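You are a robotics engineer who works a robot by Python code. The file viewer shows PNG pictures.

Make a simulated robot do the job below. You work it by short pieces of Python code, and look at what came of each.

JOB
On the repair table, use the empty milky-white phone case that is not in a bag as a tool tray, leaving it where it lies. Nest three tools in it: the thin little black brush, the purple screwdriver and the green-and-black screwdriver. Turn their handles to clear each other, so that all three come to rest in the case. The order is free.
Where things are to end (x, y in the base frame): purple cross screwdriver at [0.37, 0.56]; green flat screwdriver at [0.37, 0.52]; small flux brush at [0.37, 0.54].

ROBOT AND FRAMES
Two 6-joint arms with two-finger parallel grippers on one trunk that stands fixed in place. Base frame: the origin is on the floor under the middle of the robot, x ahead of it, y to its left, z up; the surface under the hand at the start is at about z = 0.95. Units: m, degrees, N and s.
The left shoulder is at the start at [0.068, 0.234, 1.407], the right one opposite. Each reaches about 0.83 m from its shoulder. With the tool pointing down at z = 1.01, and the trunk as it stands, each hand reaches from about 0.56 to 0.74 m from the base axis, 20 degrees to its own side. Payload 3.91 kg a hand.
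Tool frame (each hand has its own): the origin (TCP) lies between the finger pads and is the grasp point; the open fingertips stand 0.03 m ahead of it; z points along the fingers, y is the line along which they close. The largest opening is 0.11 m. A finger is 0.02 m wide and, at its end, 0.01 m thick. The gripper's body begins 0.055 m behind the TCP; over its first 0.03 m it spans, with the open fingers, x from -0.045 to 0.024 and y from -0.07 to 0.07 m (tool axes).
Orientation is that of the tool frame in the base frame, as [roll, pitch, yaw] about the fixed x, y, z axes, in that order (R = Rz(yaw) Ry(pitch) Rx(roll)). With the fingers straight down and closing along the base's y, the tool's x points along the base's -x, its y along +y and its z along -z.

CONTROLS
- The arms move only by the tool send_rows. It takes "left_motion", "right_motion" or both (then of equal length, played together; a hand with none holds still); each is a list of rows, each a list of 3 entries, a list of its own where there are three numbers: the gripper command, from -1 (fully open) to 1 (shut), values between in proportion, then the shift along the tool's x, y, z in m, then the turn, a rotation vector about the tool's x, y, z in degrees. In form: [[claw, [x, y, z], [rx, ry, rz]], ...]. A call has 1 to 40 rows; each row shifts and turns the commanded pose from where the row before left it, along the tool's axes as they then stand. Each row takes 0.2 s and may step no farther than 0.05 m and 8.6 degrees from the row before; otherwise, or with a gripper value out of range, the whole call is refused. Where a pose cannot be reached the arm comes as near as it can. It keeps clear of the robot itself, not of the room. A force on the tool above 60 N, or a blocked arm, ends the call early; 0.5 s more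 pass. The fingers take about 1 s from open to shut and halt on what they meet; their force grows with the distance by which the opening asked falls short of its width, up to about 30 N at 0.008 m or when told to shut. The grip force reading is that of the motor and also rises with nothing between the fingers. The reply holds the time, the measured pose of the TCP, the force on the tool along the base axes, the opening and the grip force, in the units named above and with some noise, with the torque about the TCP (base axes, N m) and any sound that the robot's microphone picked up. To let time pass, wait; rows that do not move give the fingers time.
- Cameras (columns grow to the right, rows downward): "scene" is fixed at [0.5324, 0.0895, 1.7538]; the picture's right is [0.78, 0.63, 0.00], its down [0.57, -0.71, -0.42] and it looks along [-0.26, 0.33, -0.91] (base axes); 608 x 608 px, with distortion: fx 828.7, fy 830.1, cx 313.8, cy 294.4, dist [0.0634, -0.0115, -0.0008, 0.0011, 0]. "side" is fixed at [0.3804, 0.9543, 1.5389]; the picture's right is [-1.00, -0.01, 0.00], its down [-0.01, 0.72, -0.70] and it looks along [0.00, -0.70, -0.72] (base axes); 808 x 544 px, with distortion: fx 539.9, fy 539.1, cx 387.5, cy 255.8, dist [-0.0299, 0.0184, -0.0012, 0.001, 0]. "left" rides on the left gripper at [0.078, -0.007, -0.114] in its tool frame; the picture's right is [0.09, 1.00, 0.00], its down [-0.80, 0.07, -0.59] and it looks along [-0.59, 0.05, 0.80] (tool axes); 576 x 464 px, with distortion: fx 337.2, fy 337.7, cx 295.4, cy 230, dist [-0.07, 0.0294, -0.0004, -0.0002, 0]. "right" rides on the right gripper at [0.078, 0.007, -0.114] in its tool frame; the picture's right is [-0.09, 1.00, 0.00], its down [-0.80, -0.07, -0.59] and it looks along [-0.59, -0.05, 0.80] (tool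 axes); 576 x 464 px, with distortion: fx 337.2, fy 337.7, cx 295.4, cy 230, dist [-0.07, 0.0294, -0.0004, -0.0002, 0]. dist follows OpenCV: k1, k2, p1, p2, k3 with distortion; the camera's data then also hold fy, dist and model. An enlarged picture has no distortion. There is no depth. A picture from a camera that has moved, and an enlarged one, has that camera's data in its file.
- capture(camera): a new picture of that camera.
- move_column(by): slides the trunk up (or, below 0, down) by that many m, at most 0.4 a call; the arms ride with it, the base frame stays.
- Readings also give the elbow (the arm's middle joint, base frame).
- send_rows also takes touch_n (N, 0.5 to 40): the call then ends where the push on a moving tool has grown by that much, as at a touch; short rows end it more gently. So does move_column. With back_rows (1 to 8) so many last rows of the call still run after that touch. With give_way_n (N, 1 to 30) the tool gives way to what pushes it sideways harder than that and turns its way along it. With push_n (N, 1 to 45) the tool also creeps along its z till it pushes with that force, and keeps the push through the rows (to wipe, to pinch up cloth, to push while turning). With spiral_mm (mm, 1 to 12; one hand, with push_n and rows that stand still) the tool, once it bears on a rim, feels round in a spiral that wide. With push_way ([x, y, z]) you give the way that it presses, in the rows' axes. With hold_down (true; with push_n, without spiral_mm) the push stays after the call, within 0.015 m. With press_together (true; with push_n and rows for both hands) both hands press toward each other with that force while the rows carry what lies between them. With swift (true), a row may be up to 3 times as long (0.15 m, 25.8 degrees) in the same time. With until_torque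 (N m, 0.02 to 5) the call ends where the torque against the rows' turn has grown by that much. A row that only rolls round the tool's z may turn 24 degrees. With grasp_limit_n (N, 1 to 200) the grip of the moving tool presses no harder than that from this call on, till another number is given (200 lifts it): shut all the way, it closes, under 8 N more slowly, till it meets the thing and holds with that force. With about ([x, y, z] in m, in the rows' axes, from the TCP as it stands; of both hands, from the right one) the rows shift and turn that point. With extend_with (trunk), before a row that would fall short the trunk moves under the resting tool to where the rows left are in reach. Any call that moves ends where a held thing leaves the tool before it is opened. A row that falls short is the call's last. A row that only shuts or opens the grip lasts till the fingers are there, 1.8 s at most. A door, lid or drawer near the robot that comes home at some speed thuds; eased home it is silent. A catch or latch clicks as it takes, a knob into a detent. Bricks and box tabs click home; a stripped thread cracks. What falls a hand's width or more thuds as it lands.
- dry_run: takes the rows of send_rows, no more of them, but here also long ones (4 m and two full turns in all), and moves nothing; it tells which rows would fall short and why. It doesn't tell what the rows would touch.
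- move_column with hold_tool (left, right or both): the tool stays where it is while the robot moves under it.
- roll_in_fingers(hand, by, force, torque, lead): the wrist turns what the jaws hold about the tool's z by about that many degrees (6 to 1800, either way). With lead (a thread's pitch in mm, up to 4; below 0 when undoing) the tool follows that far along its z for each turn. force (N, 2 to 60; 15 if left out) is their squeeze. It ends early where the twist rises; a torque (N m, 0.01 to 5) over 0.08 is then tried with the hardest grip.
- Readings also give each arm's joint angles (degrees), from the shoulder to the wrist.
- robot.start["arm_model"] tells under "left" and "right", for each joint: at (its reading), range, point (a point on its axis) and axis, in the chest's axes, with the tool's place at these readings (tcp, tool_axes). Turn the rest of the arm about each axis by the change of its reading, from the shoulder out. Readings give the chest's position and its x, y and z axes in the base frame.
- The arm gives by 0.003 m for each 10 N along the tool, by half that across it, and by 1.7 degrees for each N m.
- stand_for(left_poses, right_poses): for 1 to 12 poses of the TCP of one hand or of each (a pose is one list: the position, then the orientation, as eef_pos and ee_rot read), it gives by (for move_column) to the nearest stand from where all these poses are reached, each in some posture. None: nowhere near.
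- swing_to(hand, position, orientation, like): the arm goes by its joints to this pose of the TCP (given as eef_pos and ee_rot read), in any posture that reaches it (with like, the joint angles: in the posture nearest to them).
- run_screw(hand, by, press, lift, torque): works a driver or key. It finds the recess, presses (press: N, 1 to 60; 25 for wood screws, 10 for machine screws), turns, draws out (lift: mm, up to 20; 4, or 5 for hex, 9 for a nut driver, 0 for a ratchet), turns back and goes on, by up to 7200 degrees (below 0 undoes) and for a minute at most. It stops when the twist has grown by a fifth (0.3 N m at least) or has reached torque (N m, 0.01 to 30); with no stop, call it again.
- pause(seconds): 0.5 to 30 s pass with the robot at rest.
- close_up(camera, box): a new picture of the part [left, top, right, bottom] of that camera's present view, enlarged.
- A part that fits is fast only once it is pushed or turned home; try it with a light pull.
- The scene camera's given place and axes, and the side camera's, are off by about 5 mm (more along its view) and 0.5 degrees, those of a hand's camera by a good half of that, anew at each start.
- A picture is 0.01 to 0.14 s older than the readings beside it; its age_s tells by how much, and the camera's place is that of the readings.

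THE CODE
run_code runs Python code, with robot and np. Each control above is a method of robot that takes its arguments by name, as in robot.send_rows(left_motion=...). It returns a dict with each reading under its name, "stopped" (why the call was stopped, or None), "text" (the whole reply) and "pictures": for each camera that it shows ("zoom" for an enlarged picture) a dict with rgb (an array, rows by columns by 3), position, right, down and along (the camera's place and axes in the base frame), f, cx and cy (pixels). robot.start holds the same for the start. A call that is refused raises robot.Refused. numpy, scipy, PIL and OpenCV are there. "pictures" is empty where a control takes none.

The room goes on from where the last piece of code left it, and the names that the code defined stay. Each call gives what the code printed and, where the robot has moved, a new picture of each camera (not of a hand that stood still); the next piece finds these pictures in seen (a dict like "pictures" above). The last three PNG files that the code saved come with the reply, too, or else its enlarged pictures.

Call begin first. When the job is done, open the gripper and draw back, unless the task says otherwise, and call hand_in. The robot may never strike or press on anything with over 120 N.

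Request:
begin()

```text
The code runs in /workdir/runs/start0.
t: 0.0
left_eef_pos: [0.1986, 0.5907, 0.9849]
left_ee_rot: [-179.9, -0.1, -180.0]
left_force: [-0.1, -0.9, 0.5]
left_wrist_torque: [-0.02, 0.0, 0.0]
left_finger_gap: 0.11
left_finger_force: 0.0
left_joint angles: [-44.8, 79.8, 0.0, 101.0, 75.4, -48.8, 0.9]
left_elbow: [-0.0195, 0.5696, 1.3725]
right_eef_pos: [0.5989, 0.0329, 1.1307]
right_ee_rot: [180.0, -0.1, 179.9]
right_force: [-0.1, -0.8, 0.1]
right_wrist_torque: [-0.01, 0.0, -0.01]
right_finger_gap: 0.1099
right_finger_force: 0.0
right_joint angles: [55.9, -18.6, 0.0, 61.4, -5.4, -114.7, 24.6]
right_elbow: [0.3491, -0.0863, 1.2191]
trunk travel left (down, up): [-0.897, 0.043]
chest position: [0.0046, 0.0046, 1.4014]
chest axes: [[1.0, -0.0002, -0.0029], [0.0002, 1.0, -0.003], [0.0029, 0.003, 1.0]]
at 0 s; pictures: scene, right, left, side
```

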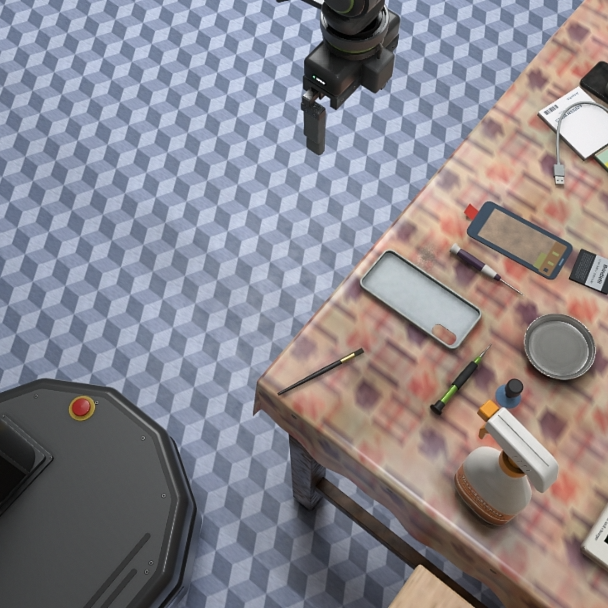

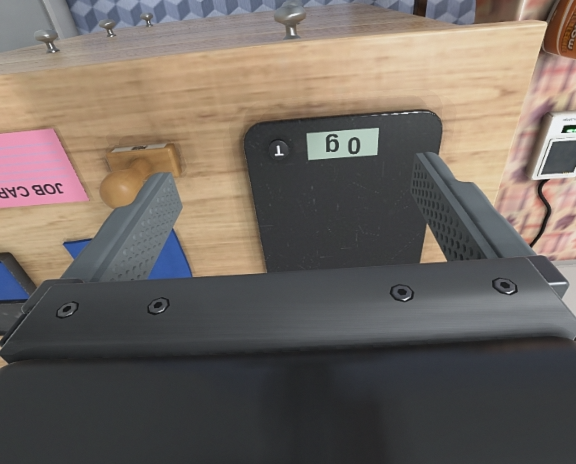

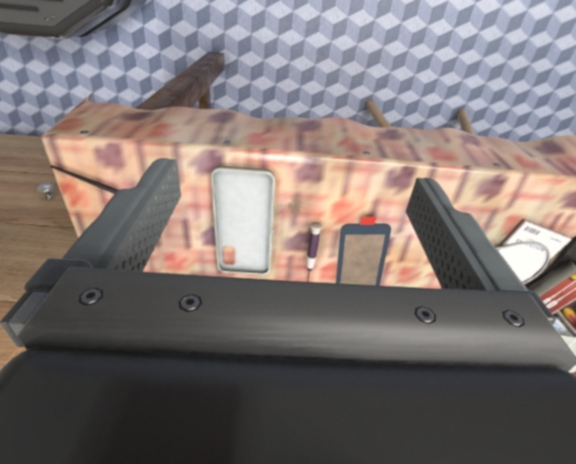

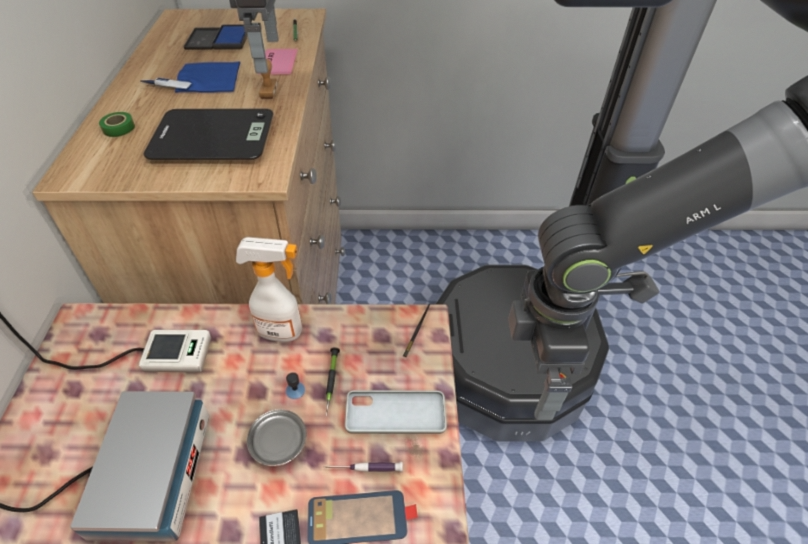

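```python
import numpy as np
from PIL import Image
print(robot.start.keys())
for k,v in robot.start['pictures'].items():
    print(k, {a:(b if a!='rgb' else b.shape) for a,b in v.items()})
print(robot.start['arm_model'])
r=robot.close_up(camera='scene', box=[260,190,580,510])
print({a:(b if a!='rgb' else b.shape) for a,b in r['pictures']['zoom'].items()})
Image.fromarray(r['pictures']['zoom']['rgb']).save('a.png')
r=robot.close_up(camera='side', box=[270,290,480,500])
Image.fromarray(r['pictures']['zoom']['rgb']).save('b.png')
```

```text
dict_keys(['stopped', 'text', 't', 'left_eef_pos', 'left_ee_rot', 'left_force', 'left_wrist_torque', 'left_finger_gap', 'left_finger_force', 'left_joint angles', 'left_elbow', 'right_eef_pos', 'right_ee_rot', 'right_force', 'right_wrist_torque', 'right_finger_gap', 'right_finger_force', 'right_joint angles', 'right_elbow', 'trunk travel left (down, up)', 'chest position', 'chest axes', 'pictures', 'arm_model'])
scene {'position': array([0.5324, 0.0895, 1.7538]), 'right': array([0.7803, 0.6254, 0.    ]), 'down': array([ 0.5671, -0.7076, -0.4215]), 'along': array([-0.2636,  0.3289, -0.9068]), 'f': 828.7, 'cx': 313.8, 'cy': 294.4, 'fy': 830.1, 'dist': array([ 0.0634, -0.0115, -0.0008,  0.0011,  0.    ]), 'model': 'radial', 'age_s': 0.04, 'rgb': (608, 608, 3)}
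right {'position': array([0.5215, 0.039 , 1.2433]), 'right': array([ 0.088 ,  0.9961, -0.0022]), 'down': array([ 0.8012, -0.0694,  0.5945]), 'along': array([ 0.5919, -0.054 , -0.8042]), 'f': 337.2, 'cx': 295.4, 'cy': 230.0, 'fy': 337.7, 'dist': array([-0.07  ,  0.0294, -0.0004, -0.0002,  0.    ]), 'model': 'radial', 'age_s': 0.023, 'rgb': (464, 576, 3)}
left {'position': array([0.1203, 0.5837, 1.0982]), 'right': array([-0.0883,  0.9961, -0.004 ]), 'down': array([0.8018, 0.0734, 0.5931]), 'along': array([ 0.5911,  0.0492, -0.8051]), 'f': 337.2, 'cx': 295.4, 'cy': 230.0, 'fy': 337.7, 'dist': array([-0.07  ,  0.0294, -0.0004, -0.0002,  0.    ]), 'model': 'radial', 'age_s': 0.044, 'rgb': (464, 576, 3)}
side {'position': array([0.3804, 0.9543, 1.5389]), 'right': array([-1.    , -0.0069,  0.    ]), 'down': array([-0.005 ,  0.7172, -0.6969]), 'along': array([ 0.0048, -0.6969, -0.7172]), 'f': 539.9, 'cx': 387.5, 'cy': 255.8, 'fy': 539.1, 'dist': array([-0.0299,  0.0184, -0.0012,  0.001 ,  0.    ]), 'model': 'radial', 'age_s': 0.024, 'rgb': (544, 808, 3)}
{'left': {'at': [-44.76, 79.81, 0.0, 101.01, 75.38, -48.76, 0.87], 'range': [[-66.0, 170.0], [-23.0, 147.0], [0.0, 0.0], [2.0, 144.0], [-164.0, 164.0], [-115.0, 115.0], [-172.0, 172.0]], 'point': [[0.0759, 0.1608, 0.0009], [0.0637, 0.2295, 0.0059], [0.033, 0.3298, -0.0002], [-0.0243, 0.5672, -0.0281], [0.0428, 0.5857, -0.0927], [0.1916, 0.5839, -0.2221], [0.1918, 0.5841, -0.2771]], 'axis': [[0.0007, -0.9682, -0.2503], [0.7121, 0.1763, -0.6796], [0.0, 0.0, 0.0], [-0.6385, -0.24, -0.7312], [-0.7547, 0.0093, 0.656], [-0.0154, -0.9999, -0.0035], [-0.0043, -0.0035, 1.0]], 'slides': [False, False, False, False, False, False, False], 'tcp': [0.1924, 0.5845, -0.4121], 'tool_axes': [[-1.0, 0.0003, -0.0043], [0.0003, 1.0, 0.0035], [0.0043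, 0.0035, -1.0]]}, 'right': {'at': [55.87, -18.56, 0.0, 61.36, -5.44, -114.74, 24.56], 'range': [[-66.0, 170.0], [-23.0, 147.0], [0.0, 0.0], [2.0, 144.0], [-164.0, 164.0], [-115.0, 115.0], [-172.0, 172.0]], 'point': [[0.0759, -0.1692, -0.0001], [0.0902, -0.2374, 0.0071], [0.1634, -0.1942, -0.0546], [0.3453, -0.0894, -0.1825], [0.4287, -0.0493, -0.1611], [0.5912, 0.0245, -0.0774], [0.5915, 0.0248, -0.1324]], 'axis': [[-0.0007, -0.9697, 0.2445], [-0.5587, -0.2024, -0.8043], [0.0, 0.0, 0.0], [0.4496, -0.8888, -0.0887], [0.8243, 0.3747, 0.4243], [0.415, -0.9098, -0.0029], [0.0046, 0.0052, -1.0]], 'slides': [False, False, False, False, False, False, False], 'tcp': [0.5921, 0.0255, -0.2674], 'tool_axes': [[-1.0, 0.0007, -0.0046], [0.0007, 1.0, 0.0052], [0.0046, 0.0052, -1.0]]}}
{'position': array([0.5324, 0.0895, 1.7538]), 'right': array([0.7803, 0.6254, 0.    ]), 'down': array([ 0.5671, -0.7076, -0.4215]), 'along': array([-0.2636,  0.3289, -0.9068]), 'f': 1581.7, 'cx': 103.1, 'cy': 198.5, 'age_s': 0.04, 'rgb': (608, 608, 3)}
at 0 s; pictures: a.png, b.png
```

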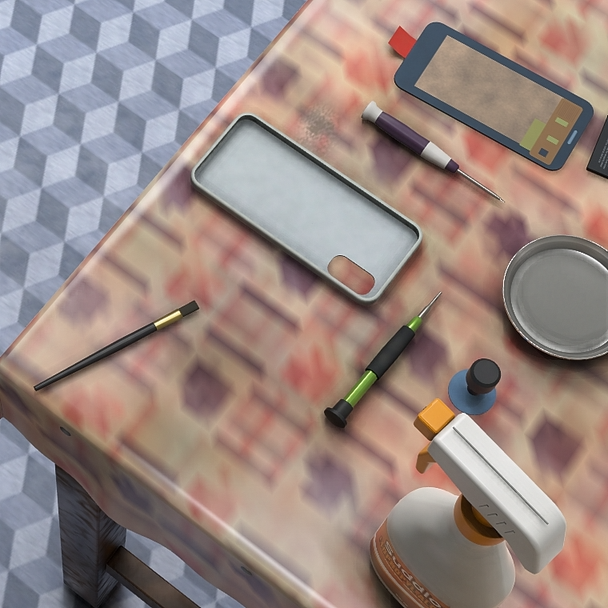

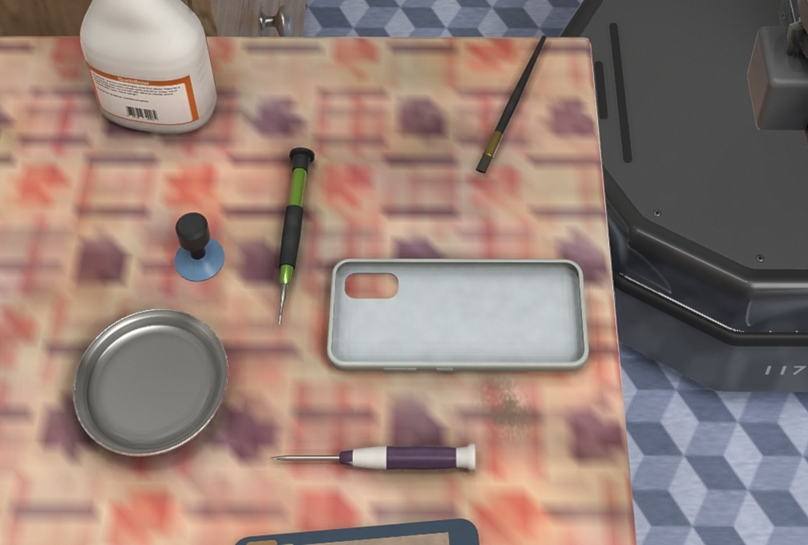

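```python
import cv2
from scipy.spatial.transform import Rotation as Rot
def ray(p,u,v):
    f=p['f']; fy=p.get('fy',f)
    if 'dist' in p and p['dist'] is not None:
        K=np.array([[f,0,p['cx']],[0,fy,p['cy']],[0,0,1.]])
        x,y=cv2.undistortPoints(np.array([[[u,v]]],float),K,np.array(p['dist'],float)).ravel()
    else:
        x=(u-p['cx'])/f; y=(v-p['cy'])/fy
    d=np.array(p['right'])*x+np.array(p['down'])*y+np.array(p['along'])
    return np.array(p['position']), d/np.linalg.norm(d)
def onz(p,u,v,z):
    o,d=ray(p,u,v); return o+d*(z-o[2])/d[2]
def tri(*rs):
    A=np.zeros((3,3)); b=np.zeros(3)
    for o,d in rs:
        M=np.eye(3)-np.outer(d,d); A+=M; b+=M@o
    x=np.linalg.solve(A,b)
    return x,[float(np.linalg.norm((np.eye(3)-np.outer(d,d))@(x-o))) for o,d in rs]
def proj(p,X):
    X=np.array(X,float)-p['position']
    c=np.array([X@p['right'],X@p['down'],X@p['along']])
    f=p['f']; fy=p.get('fy',f)
    K=np.array([[f,0,p['cx']],[0,fy,p['cy']],[0,0,1.]])
    dist=np.array(p['dist'],float) if 'dist' in p else np.zeros(5)
    return cv2.projectPoints(c[None],np.zeros(3),np.zeros(3),K,dist)[0].ravel()
def zoom(cam,box,name=None):
    p=robot.close_up(camera=cam,box=[int(b) for b in box])['pictures']['zoom']
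    if name: Image.fromarray(p['rgb']).save(name)
    return p
np.set_printoptions(precision=4,suppress=True)
S0=zoom('scene',[345,225,535,415],'a.png')
D0=zoom('side',[300,340,470,480],'b.png')
L0=zoom('left',[190,150,400,290],'c.png')
for p in (S0,D0,L0): print(p['rgb'].shape,p['f'],p['cx'],p['cy'])
```

```text
(608, 608, 3) 2658.4 -99.0 222.1
(545, 808, 3) 2075.7 414.2 -324.6
(461, 576, 3) 915.7 288.9 257.7
at 0 s; pictures: a.png, b.png, c.png
```

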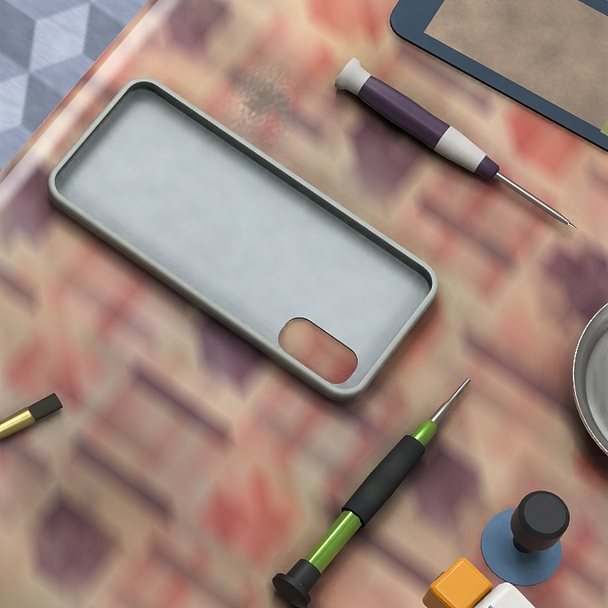

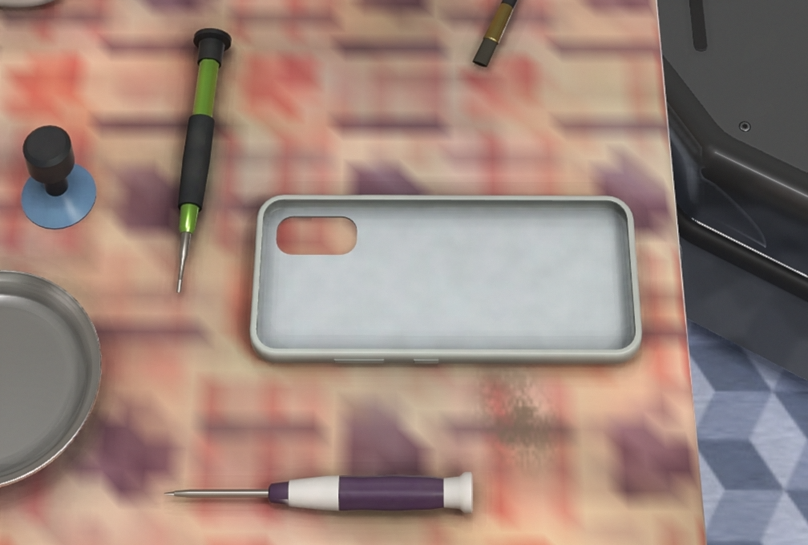

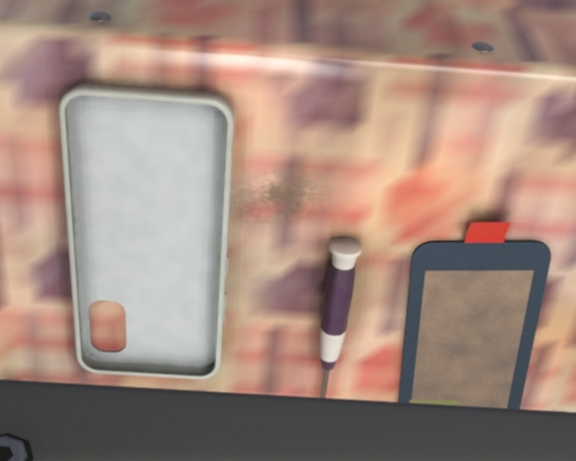

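```python
pts={'hole':((318,351),(316.5,235.5),(108,326)),
'ptip':((576,227),(164,493),None),
'gtip':((469,379),(179,292),None),
'pcap':((345,73),(472,492),(345,247)),
'brushtip':((59,400),(481,65),None),
'gcap':((289,591),(212,38),None),
'pneck':((497,174),(269,492),(327,369)),
}
for k,(s,d,l) in pts.items():
    rs=[ray(S0,*s),ray(D0,*d)]
    print(k,tri(*rs))
    if l: print('   with left',tri(*rs,ray(L0,*l)), tri(rs[1],ray(L0,*l)), tri(rs[0],ray(L0,*l)))
```

```text
hole (array([0.4169, 0.5152, 0.7515]), [0.007544972240157866, 0.007544972240157793])
   with left (array([0.4181, 0.5171, 0.7555]), [0.009403195725712951, 0.006257451937030594, 0.003870646551010071]) (array([0.424 , 0.5186, 0.7535]), [0.0007141806645370639, 0.0007141806645369031]) (array([0.4133, 0.5159, 0.76  ]), [0.005911266519656329, 0.0059112665196562825])
ptip (array([0.4697, 0.6262, 0.7558]), [0.008298854835069357, 0.008298854835069569])
gtip (array([0.4719, 0.5426, 0.754 ]), [0.007693360114502033, 0.007693360114502133])
pcap (array([0.3533, 0.625 , 0.7557]), [0.007465143206057151, 0.007465143206057242])
   with left (array([0.355 , 0.6262, 0.7617]), [0.009605729653574127, 0.00627957412740878, 0.004136240397451191]) (array([0.3605, 0.6288, 0.7603]), [0.0005006644609257749, 0.0005006644609260255]) (array([0.3501, 0.6229, 0.7691]), [0.005707903470426844, 0.0057079034704271454])
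brushtip (array([0.3474, 0.4314, 0.7531]), [0.006856807515082446, 0.006856807515082449])
gcap (array([0.4669, 0.4225, 0.7597]), [0.007768352995897133, 0.0077683529958972155])
pneck (array([0.4303, 0.6257, 0.7561]), [0.007759833580658104, 0.007759833580658248])
   with left (array([0.4312, 0.6269, 0.7613]), [0.009510046817450409, 0.006731010137639158, 0.003610627354346684]) (array([0.4373, 0.6292, 0.7595]), [0.0006601022362247042, 0.000660102236224646]) (array([0.4254, 0.6238, 0.7675]), [0.005316527354332581, 0.005316527354332472])
at 0 s; pictures: none, as the robot has not moved
```

```python
last=dict(robot.start)
def Rm(rpy): return Rot.from_euler('xyz',rpy,degrees=True)
def down(yaw): return Rm([180,0,yaw])
def claw(gap): return float(np.clip(1-2*gap/0.11,-1,1))
state={'claw':-1.0}
def cur(): return np.array(last['left_eef_pos']),Rm(last['left_ee_rot'])
def mkrows(pos,R=None,c=None,step=0.03,astep=7.0,frm=None):
    p0,R0=frm if frm is not None else cur()
    if R is None: R=R0
    if c is None: c=state['claw']
    pos=np.array(pos,float)
    rv=(R0.inv()*R).as_rotvec()
    n=max(1,int(np.ceil(np.linalg.norm(pos-p0)/step)),int(np.ceil(np.degrees(np.linalg.norm(rv))/astep)))
    rows=[];Rc=R0
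    for i in range(n):
        d=Rc.inv().apply((pos-p0)/n)
        rows.append([c,[float(x) for x in d],[float(x) for x in np.degrees(rv/n)]])
        Rc=Rc*Rot.from_rotvec(rv/n)
    return rows
def show(r):
    print('t',r['t'],'pos',r['left_eef_pos'],'rot',r['left_ee_rot'],'F',r['left_force'],'gap',r['left_finger_gap'],'ff',r['left_finger_force'],'stopped',r['stopped'])
def send(rows,quiet=False,**kw):
    global last
    r=robot.send_rows(left_motion=rows,**kw); last=r; state['claw']=rows[-1][0]
    if not quiet: show(r)
    return r
def goto(pos,R=None,c=None,step=0.03,astep=7.0,quiet=False,**kw):
    rows=mkrows(pos,R,c,step,astep)
    while rows:
        r=send(rows[:40],quiet=quiet,**kw); rows=rows[40:]
        if r['stopped']: break
    return r
P=robot.start['pictures']
print('nozzle',tri(ray(P['scene'],488,408),ray(P['side'],293,248)))
print('bottle head back',tri(ray(P['scene'],548,475),ray(P['side'],240,243)))
print('suction top',tri(ray(P['scene'],514,386),ray(P['side'],292,378)))
print('brush end',tri(ray(P['scene'],279,393),ray(P['side'],430,304)))
for pos,yaw in [([0.37,0.54,0.78],180),([0.39,0.63,0.78],180),([0.475,0.47,0.78],90),([0.475,0.47,0.78],-90),([0.33,0.38,0.78],70),([0.33,0.38,0.78],-110),([0.37,0.54,0.78],0)]:
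    print(pos,yaw,robot.dry_run(left_motion=mkrows(pos,down(yaw)))['text'])
```

```text
nozzle (array([0.5194, 0.3859, 0.9705]), [0.005831679321304349, 0.005831679321304192])
bottle head back (array([0.6013, 0.3697, 0.9642]), [0.007733734747086421, 0.0077337347470864785])
suction top (array([0.5269, 0.4975, 0.79  ]), [0.00857093175128081, 0.00857093175128095])
brush end (array([0.3   , 0.3177, 0.7574]), [0.005940247248541471, 0.005940247248541407])
[0.37, 0.54, 0.78] 180 every row is in reach
[0.39, 0.63, 0.78] 180 left hand would fall short: row 10 (row 10: the arm is stretched; short by 0.019 m and 0.0 degrees; the last pose is in reach with the trunk moved by -0.15 m; with extend_with the robot looks for a place from which the rows are in reach)
[0.475, 0.47, 0.78] 90 every row is in reach
[0.475, 0.47, 0.78] -90 every row is in reach
[0.33, 0.38, 0.78] 70 every row is in reach
[0.33, 0.38, 0.78] -110 every row is in reach
[0.37, 0.54, 0.78] 0 every row is in reach
at 0 s; pictures: scene, side
```

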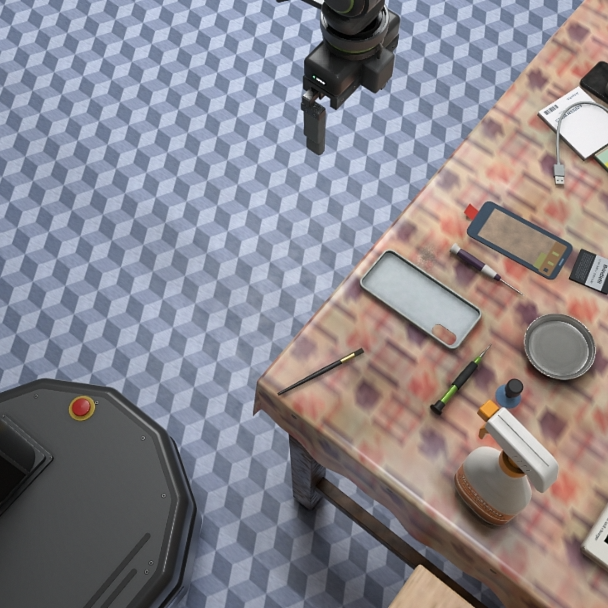

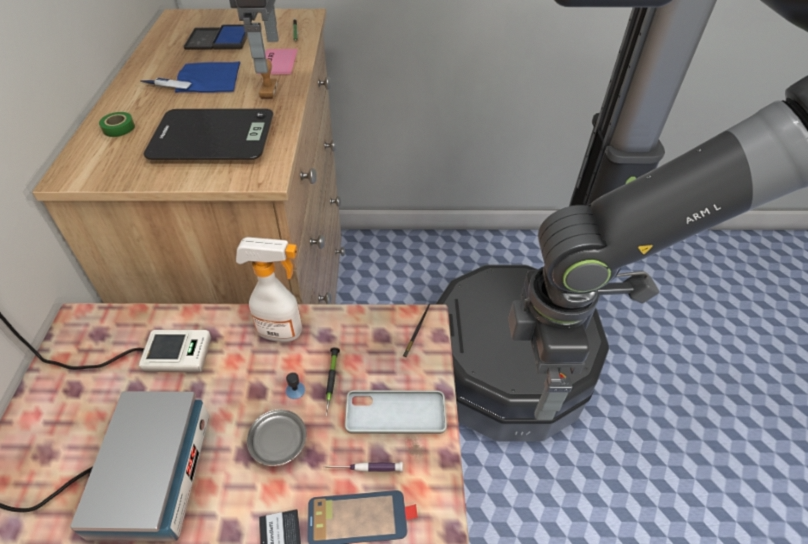

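```python
frm=(np.array(last['right_eef_pos']),Rm(last['right_ee_rot']))
for pos in ([0.55,-0.10,1.20],[0.5,-0.2,1.18],[0.42,-0.2,1.15],[0.40,-0.15,1.13],[0.6,0.03,1.2]):
    print(pos,robot.dry_run(right_motion=mkrows(pos,frm[1],-1,frm=frm))['text'])
print(robot.stand_for(left_poses=[[0.39,0.63,0.78,180,0,180],[0.475,0.48,0.78,180,0,-90],[0.33,0.38,0.78,180,0,-110],[0.37,0.54,0.78,180,0,0],[0.37,0.54,0.95,180,0,180]])['text'])
```

```text
[0.55, -0.1, 1.2] right hand would fall short: row 1, 2, 3, 4, 5, 6 (row 1: joint 5 at its end (1 is at the shoulder); short by 0.021 m and 0.0 degrees; no clear posture reaches the last pose from here; with extend_with the robot looks for a place from which the rows are in reach)
[0.5, -0.2, 1.18] right hand would fall short: row 1, 2, 3, 4, 5, 6, 7, 8, 9 (row 1: joint 5 at its end (1 is at the shoulder); short by 0.022 m and 0.0 degrees; no clear posture reaches the last pose from here; it does with the tool turned by [21.0, -21.0, 0.0] degrees about the base axes; with extend_with the robot looks for a place from which the rows are in reach)
[0.42, -0.2, 1.15] right hand would fall short: row 1, 2, 3, 4, 5, 6, 7, 8, 9, 10 (row 1: joint 5 at its end (1 is at the shoulder); short by 0.023 m and 0.0 degrees; no clear posture reaches the last pose from here; with extend_with the robot looks for a place from which the rows are in reach)
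[0.4, -0.15, 1.13] right hand would fall short: row 1, 2, 3, 4, 5, 6, 7, 8, 9, 10 (row 1: joint 5 at its end (1 is at the shoulder); short by 0.021 m and 0.0 degrees; no clear posture reaches the last pose from here; with extend_with the robot looks for a place from which the rows are in reach)
[0.6, 0.03, 1.2] right hand would fall short: row 1, 2, 3 (row 1: joint 5 at its end (1 is at the shoulder); short by 0.013 m and 0.0 degrees; no clear posture reaches the last pose from here; it does with the tool turned by [30.0, 0.0, 0.0] degrees about the base axes; with extend_with the robot looks for a place from which the rows are in reach)
by: -0.2
at 0 s; pictures: scene, side
```

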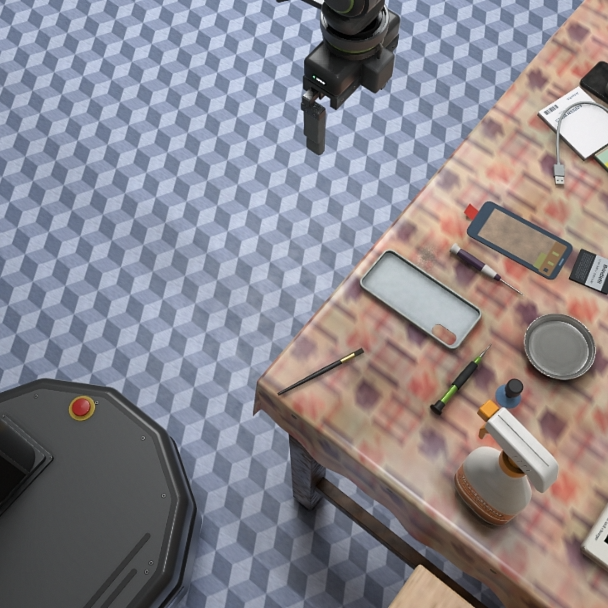

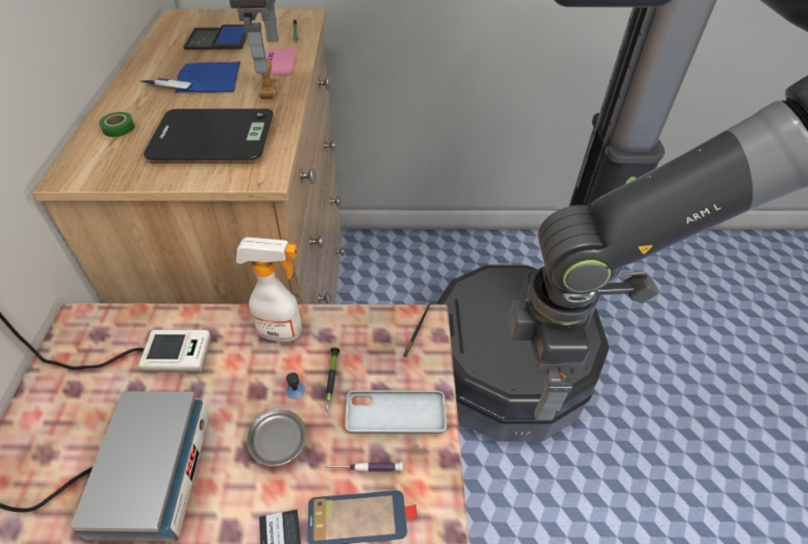

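```python
Rr=Rot.from_euler('y',-50,degrees=True)*frm[1]
print(Rr.as_matrix()[:,2])
for pos in ([0.70,0.03,1.24],[0.68,0.0,1.24],[0.72,0.03,1.22]):
    print(pos,robot.dry_run(right_motion=mkrows(pos,Rr,-1,frm=frm))['text'])
```

```text
[ 0.7649  0.     -0.6441]
[0.7, 0.03, 1.24] right hand would fall short: row 4, 5, 6, 7, 8 (row 4: the arm would meet the robot's body; short by 0.018 m and 6.0 degrees; the last pose is in reach with the trunk moved by -0.1 m; with extend_with the robot looks for a place from which the rows are in reach)
[0.68, 0.0, 1.24] right hand would fall short: row 3, 4, 5, 6, 7, 8 (row 3: the arm would meet the robot's body; short by 0.008 m and 3.0 degrees; the last pose is in reach with the trunk moved by -0.1 m; with extend_with the robot looks for a place from which the rows are in reach)
[0.72, 0.03, 1.22] right hand would fall short: row 5, 6, 7, 8 (row 5: the arm would meet the robot's body; short by 0.01 m and 4.0 degrees; the last pose is in reach with the trunk moved by -0.05 m; with extend_with the robot looks for a place from which the rows are in reach)
at 0 s; pictures: scene, side
```

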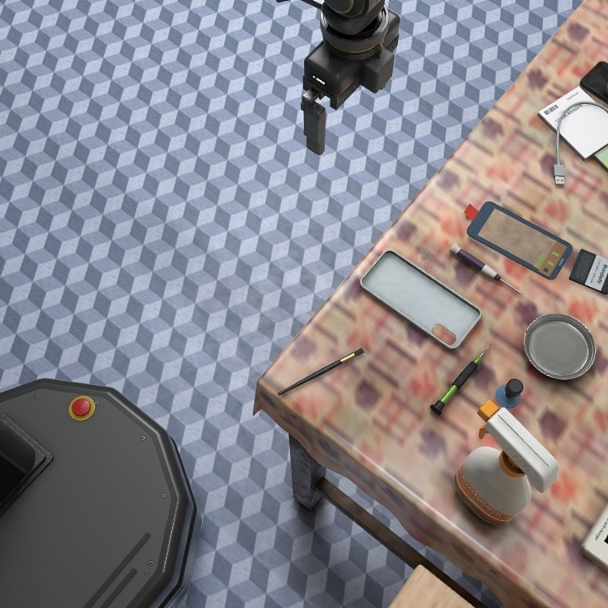

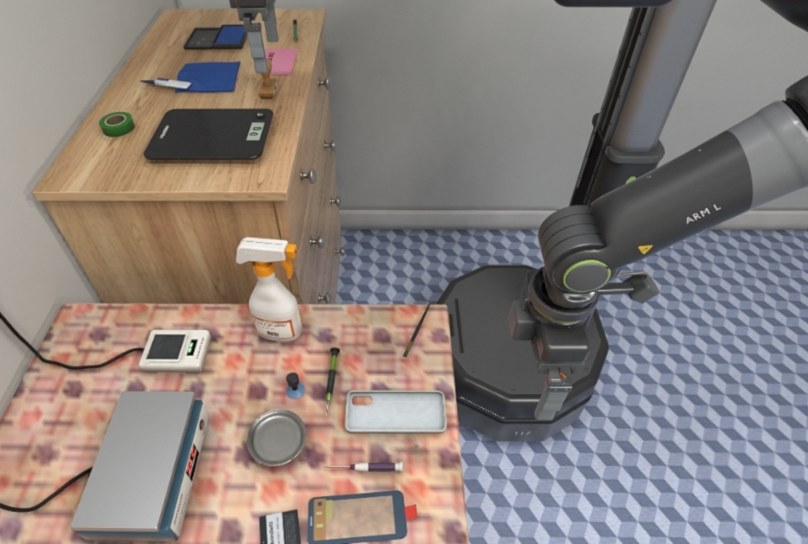

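```python
for pos in ([0.72,-0.08,1.22],[0.72,-0.15,1.24],[0.74,-0.03,1.22]):
    print(pos,robot.dry_run(right_motion=mkrows(pos,Rr,-1,frm=frm))['text'])
```

```text
[0.72, -0.08, 1.22] every row is in reach
[0.72, -0.15, 1.24] every row is in reach
[0.74, -0.03, 1.22] every row is in reach
at 0 s; pictures: scene, side
```

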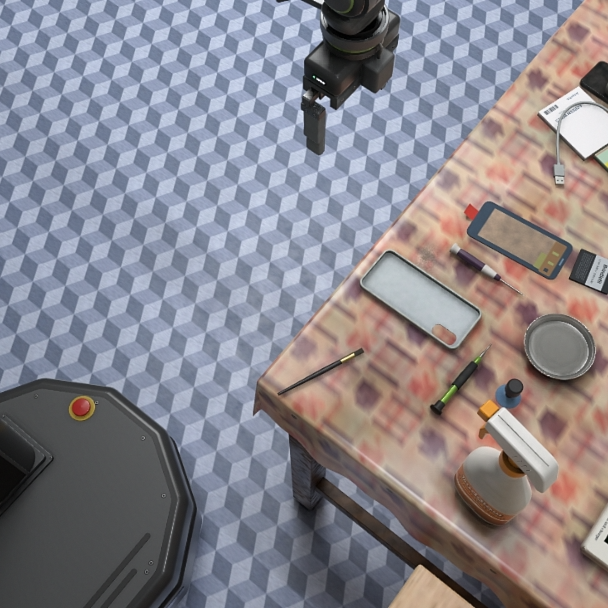

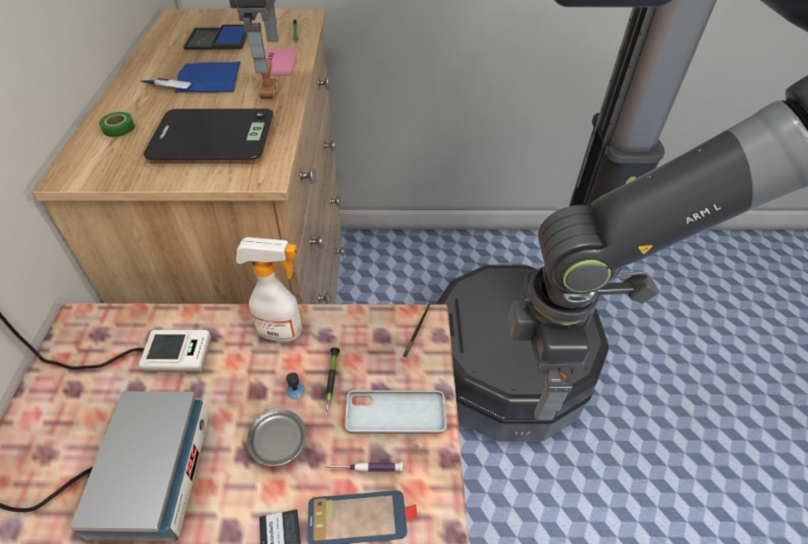

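```python
r=robot.send_rows(right_motion=mkrows([0.72,-0.15,1.24],Rr,-1,frm=frm)); print(r['right_eef_pos'],r['right_elbow'],r['stopped'])
r=robot.move_column(by=-0.12); last=r; print(r['text'])
r=goto([0.33,0.55,0.88],down(180))
views=[]
def look(box=[120,0,470,282],name='a.png'):
    global last
    r=robot.pause(seconds=0.5); last=r
    p=zoom('left',box,name); p['tcp']=np.array(r['left_eef_pos']); p['rot']=r['left_ee_rot']; views.append(p); print('view',len(views)-1,p['rgb'].shape,p['position'],p['tcp'],p['rot'])
    return p
look()
```

```text
[0.7179, -0.1507, 1.2412] [0.3537, -0.2056, 1.1765] None
t: 5.0
left_eef_pos: [0.1976, 0.5896, 0.8659]
left_ee_rot: [-179.8, -0.1, -180.0]
left_force: [-0.3, 0.2, -0.3]
left_wrist_torque: [-0.02, 0.0, 0.0]
left_finger_gap: 0.11
left_finger_force: 0.0
left_joint angles: [-44.6, 79.6, 0.0, 100.7, 75.6, -49.0, 0.4]
left_elbow: [-0.0176, 0.573, 1.2529]
right_eef_pos: [0.7164, -0.1526, 1.1212]
right_ee_rot: [179.8, 49.9, 179.9]
right_force: [-0.4, -0.7, 0.2]
right_wrist_torque: [-0.02, 0.01, -0.05]
right_finger_gap: 0.1099
right_finger_force: 0.1
right_joint angles: [46.8, 0.8, 0.0, 89.7, -4.4, -85.5, 10.7]
right_elbow: [0.3534, -0.2074, 1.0555]
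trunk travel left (down, up): [-0.777, 0.163]
chest position: [0.004, 0.0023, 1.2831]
chest axes: [[1.0, 0.0, -0.0028], [0.0, 1.0, -0.0021], [0.0028, 0.0021, 1.0]]
t 7.1 pos [0.3287, 0.5523, 0.8812] rot [-179.9, 0.1, 179.9] F [-0.5, -0.6, -1.2] gap 0.11 ff 0.1 stopped None
view 0 (461, 576, 3) [0.2515 0.5442 0.993 ] [0.3287 0.5521 0.881 ] [-179.9, 0.1, 179.9]
at 8 s; pictures: scene, right, left, side, a.png
```

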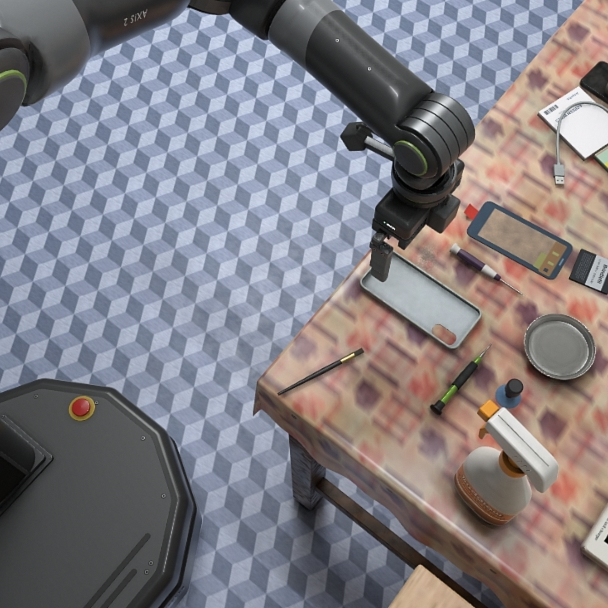

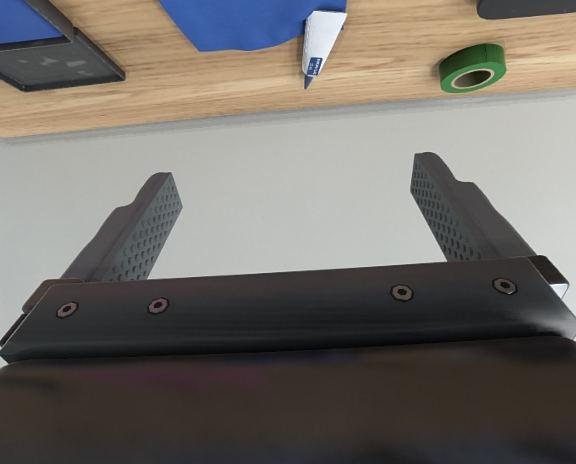

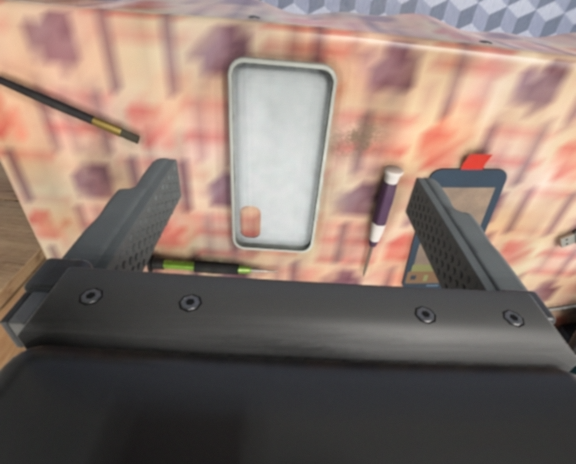

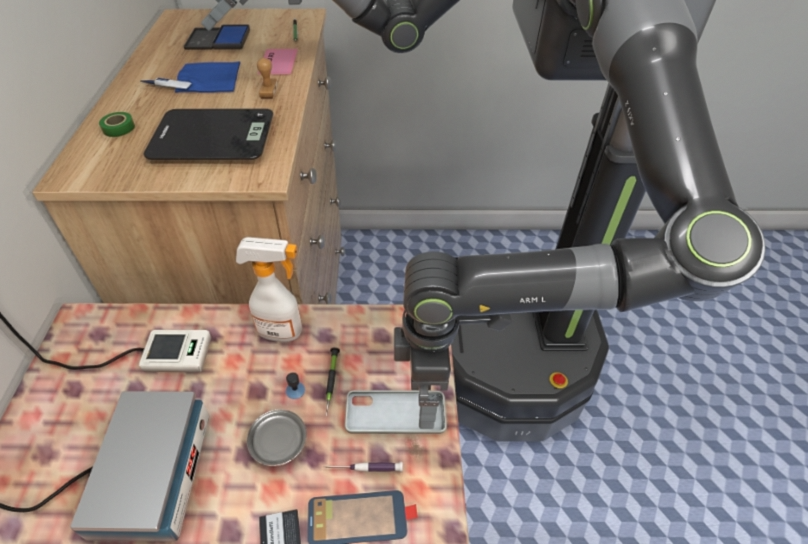

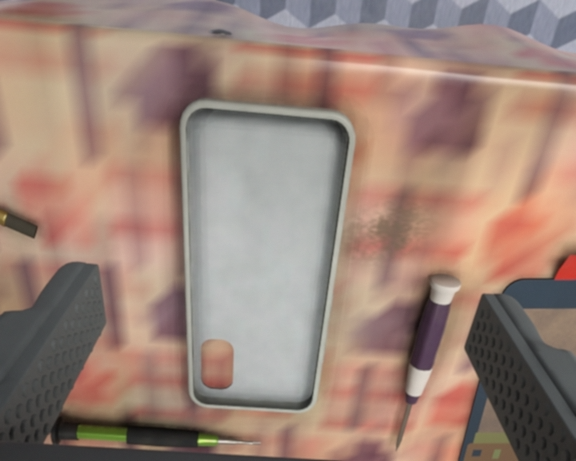

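```python
def ortho(p,z,x0=0.26,x1=0.56,y0=0.30,y1=0.68,res=0.0005):
    # picture: right = +y, down = +x
    xs=np.arange(x0,x1,res); ys=np.arange(y0,y1,res)
    X,Y=np.meshgrid(xs,ys,indexing='ij')
    Q=np.stack([X,Y,np.full_like(X,z)],-1)-p['position']
    c=np.stack([Q@p['right'],Q@p['down'],Q@p['along']],-1)
    x=c[...,0]/c[...,2]; y=c[...,1]/c[...,2]
    if 'dist' in p:
        k1,k2,p1,p2,k3=p['dist']; r2=x*x+y*y; s=1+k1*r2+k2*r2*r2
        x,y=x*s+2*p1*x*y+p2*(r2+2*x*x), y*s+p1*(r2+2*y*y)+2*p2*x*y
    u=(p['f']*x+p['cx']).astype(np.float32); v=(p.get('fy',p['f'])*y+p['cy']).astype(np.float32)
    return cv2.remap(np.ascontiguousarray(p['rgb']),u,v,cv2.INTER_CUBIC)
goto([0.37,0.57,0.87],down(180)); look(name='a.png')
goto([0.39,0.55,0.88],down(135)); look(name='b.png')
goto([0.40,0.56,0.88],down(90)); look(name='c.png')
```

```text
t 8.5 pos [0.3705, 0.5676, 0.8693] rot [-179.8, 0.0, 179.9] F [-0.1, -0.3, 0.2] gap 0.11 ff 0.1 stopped None
view 1 (461, 576, 3) [0.2924 0.5608 0.983 ] [0.3706 0.5679 0.8694] [-179.9, 0.1, 179.9]
t 10.7 pos [0.3912, 0.5498, 0.8798] rot [179.8, -0.4, 135.0] F [-0.4, -0.5, 0.2] gap 0.11 ff 0.1 stopped None
view 2 (461, 576, 3) [0.3313 0.599  0.9933] [0.3911 0.5501 0.8797] [179.7, -0.3, 135.2]
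t 13.0 pos [0.3995, 0.5604, 0.879] rot [-179.6, 0.4, 89.9] F [-0.4, -0.5, -0.2] gap 0.11 ff 0.0 stopped None
view 3 (461, 576, 3) [0.3939 0.6394 0.9932] [0.3995 0.5603 0.879 ] [-179.6, 0.4, 90.0]
at 13 s; pictures: scene, left, side, a.png, b.png, c.png
```

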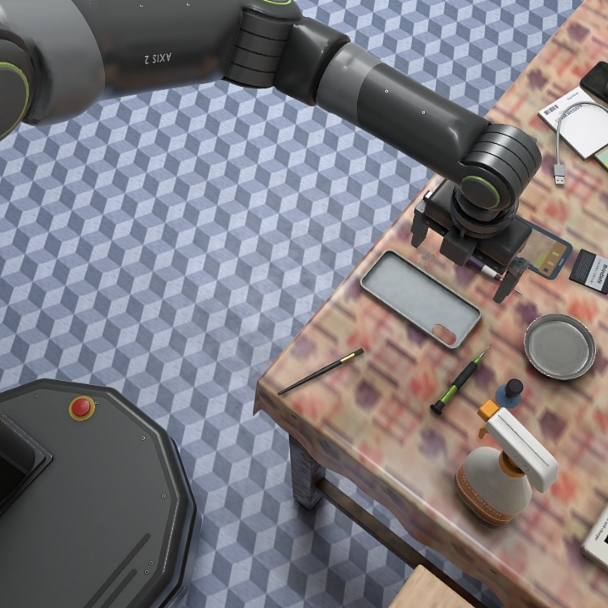

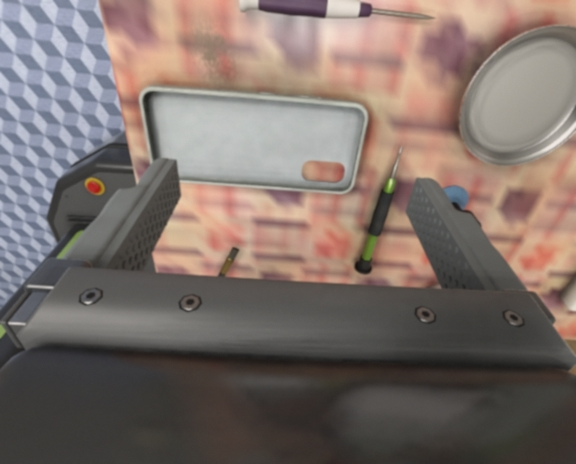

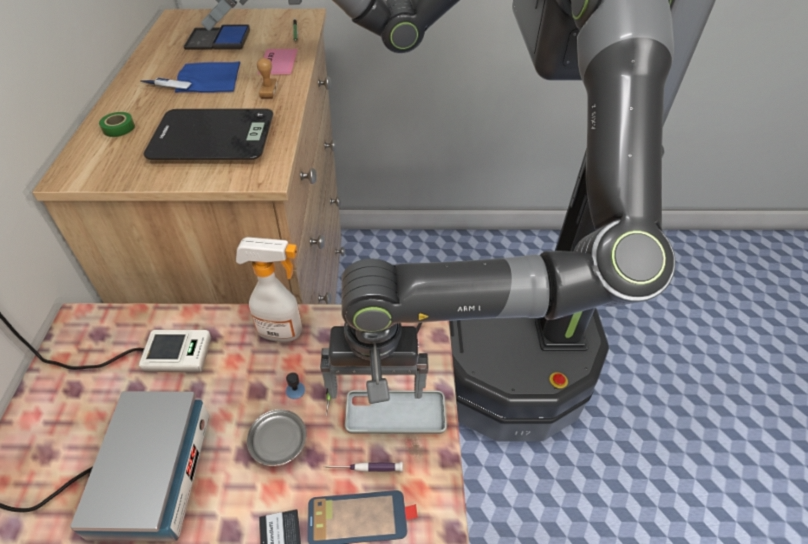

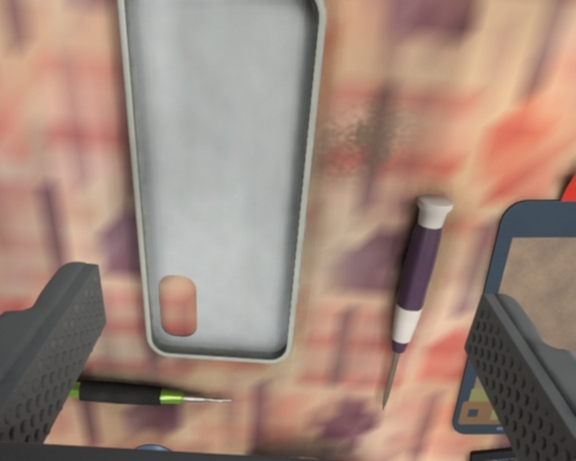

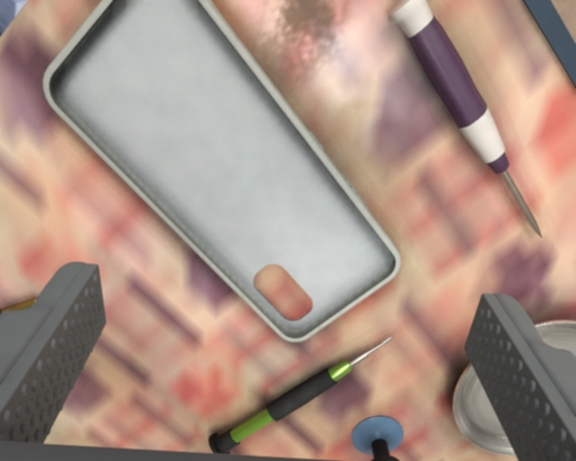

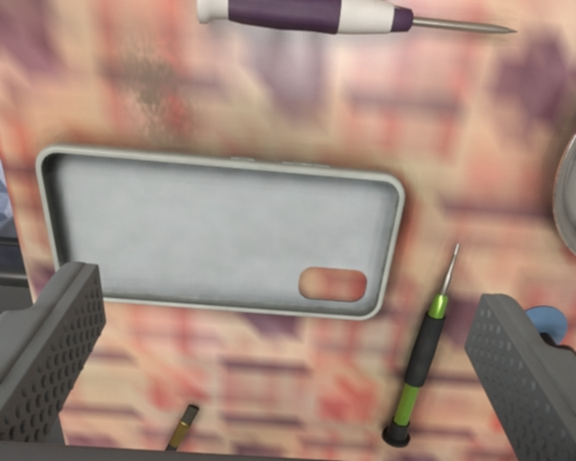

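```python
from scipy.optimize import least_squares
obs={'hole':{0:(217.5,364),1:(178,305.5),2:(283.5,292.5),3:(333,284)},
'ptip':{0:(397,449),1:(383.5,410),2:(541.5,237.5),3:(517,31)},
'gtip':{0:(260,443),1:(231,401),2:(391,338.5),3:(458,243.5)},
'pneck':{0:(410,403),1:(398,352),2:(503,171),3:(413,20.5)},
'gneck':{0:(218,441),1:(183,398),2:(351,365),3:(442.5,295.5)},
'btip':{0:(35,231.5),3:(194,407)},
}
def corr(p,x):
    q=dict(p); B=np.stack([p['right'],p['down'],p['along']],1)
    B2=B@Rot.from_rotvec(x[3:6]).as_matrix()
    q['position']=p['position']+B@x[:3]; q['right'],q['down'],q['along']=B2.T
    return q
names=list(obs)
X0=np.array([tri(*[ray(views[i],*uv) for i,uv in obs[k].items()])[0] for k in names])
for k in names: print(k,tri(*[ray(views[i],*uv) for i,uv in obs[k].items()]))
def res(x):
    out=[]
    for j,k in enumerate(names):
        for i,uv in obs[k].items():
            out+=list((proj(corr(views[i],x),x[6+3*j:9+3*j])-uv)/1.5)
    return np.r_[out,x[:3]/0.003,x[3:6]/np.radians(0.3)]
s=least_squares(res,np.r_[np.zeros(6),X0.ravel()],x_scale=0.001)
print(s.x[:3],np.degrees(s.x[3:6])); print(dict(zip(names,s.x[6:].reshape(-1,3)))); print(np.round(s.fun,1))
cal=s.x[:6]
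```

```text
hole (array([0.4261, 0.5183, 0.7494]), [0.0008945539383977381, 0.0008784344128022569, 0.00032335466943466854, 0.00022952922525061026])
ptip (array([0.4808, 0.6312, 0.752 ]), [0.0011480215899459848, 0.0002787661877874987, 0.000852999518194596, 0.0002302019076231363])
gtip (array([0.4823, 0.5457, 0.752 ]), [0.0005063791965381247, 0.00035067896812035335, 0.0006455196945122371, 0.00024770509089809333])
pneck (array([0.4405, 0.6306, 0.7542]), [0.00011040917443441928, 0.00026914475987461204, 0.0005562260948831201, 0.0002909249234782648])
gneck (array([0.4811, 0.5196, 0.7542]), [0.0008510919749171982, 0.0006579612942796755, 0.0006818636468919184, 0.00043694957448222243])
btip (array([0.3555, 0.4338, 0.7531]), [0.0003853935033631604, 0.0003853935033631877])
[ 0.0008 -0.0006 -0.0002] [ 0.0169 -0.1807 -0.0123]
{'hole': array([0.4263, 0.5179, 0.7476]), 'ptip': array([0.4814, 0.6314, 0.7504]), 'gtip': array([0.4828, 0.5455, 0.7503]), 'pneck': array([0.4409, 0.631 , 0.7523]), 'gneck': array([0.4815, 0.5193, 0.7525]), 'btip': array([0.3551, 0.4333, 0.7518])}
[-1.  -0.4  1.   0.7 -0.3 -0.2 -0.1  0.1 -0.7  0.9  0.  -0.3 -0.  -0.8
  0.2  0.1 -0.3 -0.   0.6  0.1 -0.2 -0.6  0.3  0.5  0.1 -0.2  0.2  0.3
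 -0.1 -0.7  0.4  0.6 -0.7  0.2  0.7  0.5 -0.7 -0.4  0.1 -0.2 -0.1  0.1
 -0.1 -0.2  0.3 -0.2 -0.1  0.1 -0.6 -0. ]
at 13 s; pictures: none, as the robot has not moved
```

```python
from PIL import ImageDraw
def omap(p,z,x0,x1,y0,y1,res,name,grid=0.01,marks=[]):
    im=Image.fromarray(ortho(p,z,x0,x1,y0,y1,res)); d=ImageDraw.Draw(im,'RGBA')
    for x in np.arange(np.ceil(x0/grid)*grid,x1,grid):
        v=(x-x0)/res; d.line([(0,v),(im.width,v)],fill=(0,0,255,50)); d.text((2,v),'%.3f'%x,fill=(0,0,160,255))
    for y in np.arange(np.ceil(y0/grid)*grid,y1,grid):
        u=(y-y0)/res; d.line([(u,0),(u,im.height)],fill=(0,0,255,50)); d.text((u+1,2),'%.3f'%y,fill=(0,0,160,255))
    for m in marks:
        u=(m[1]-y0)/res; v=(m[0]-x0)/res; d.ellipse([u-3,v-3,u+3,v+3],outline=(255,0,0,255))
    im.save(name); return im
omap(corr(views[0],cal),0.757,0.28,0.50,0.48,0.66,0.00025,'a.png')
omap(corr(views[3],cal),0.757,0.28,0.50,0.48,0.66,0.00025,'b.png')
omap(corr(views[3],cal),0.754,0.42,0.54,0.40,0.56,0.00025,'c.png')
```

```text
at 13 s; pictures: a.png, b.png, c.png
```

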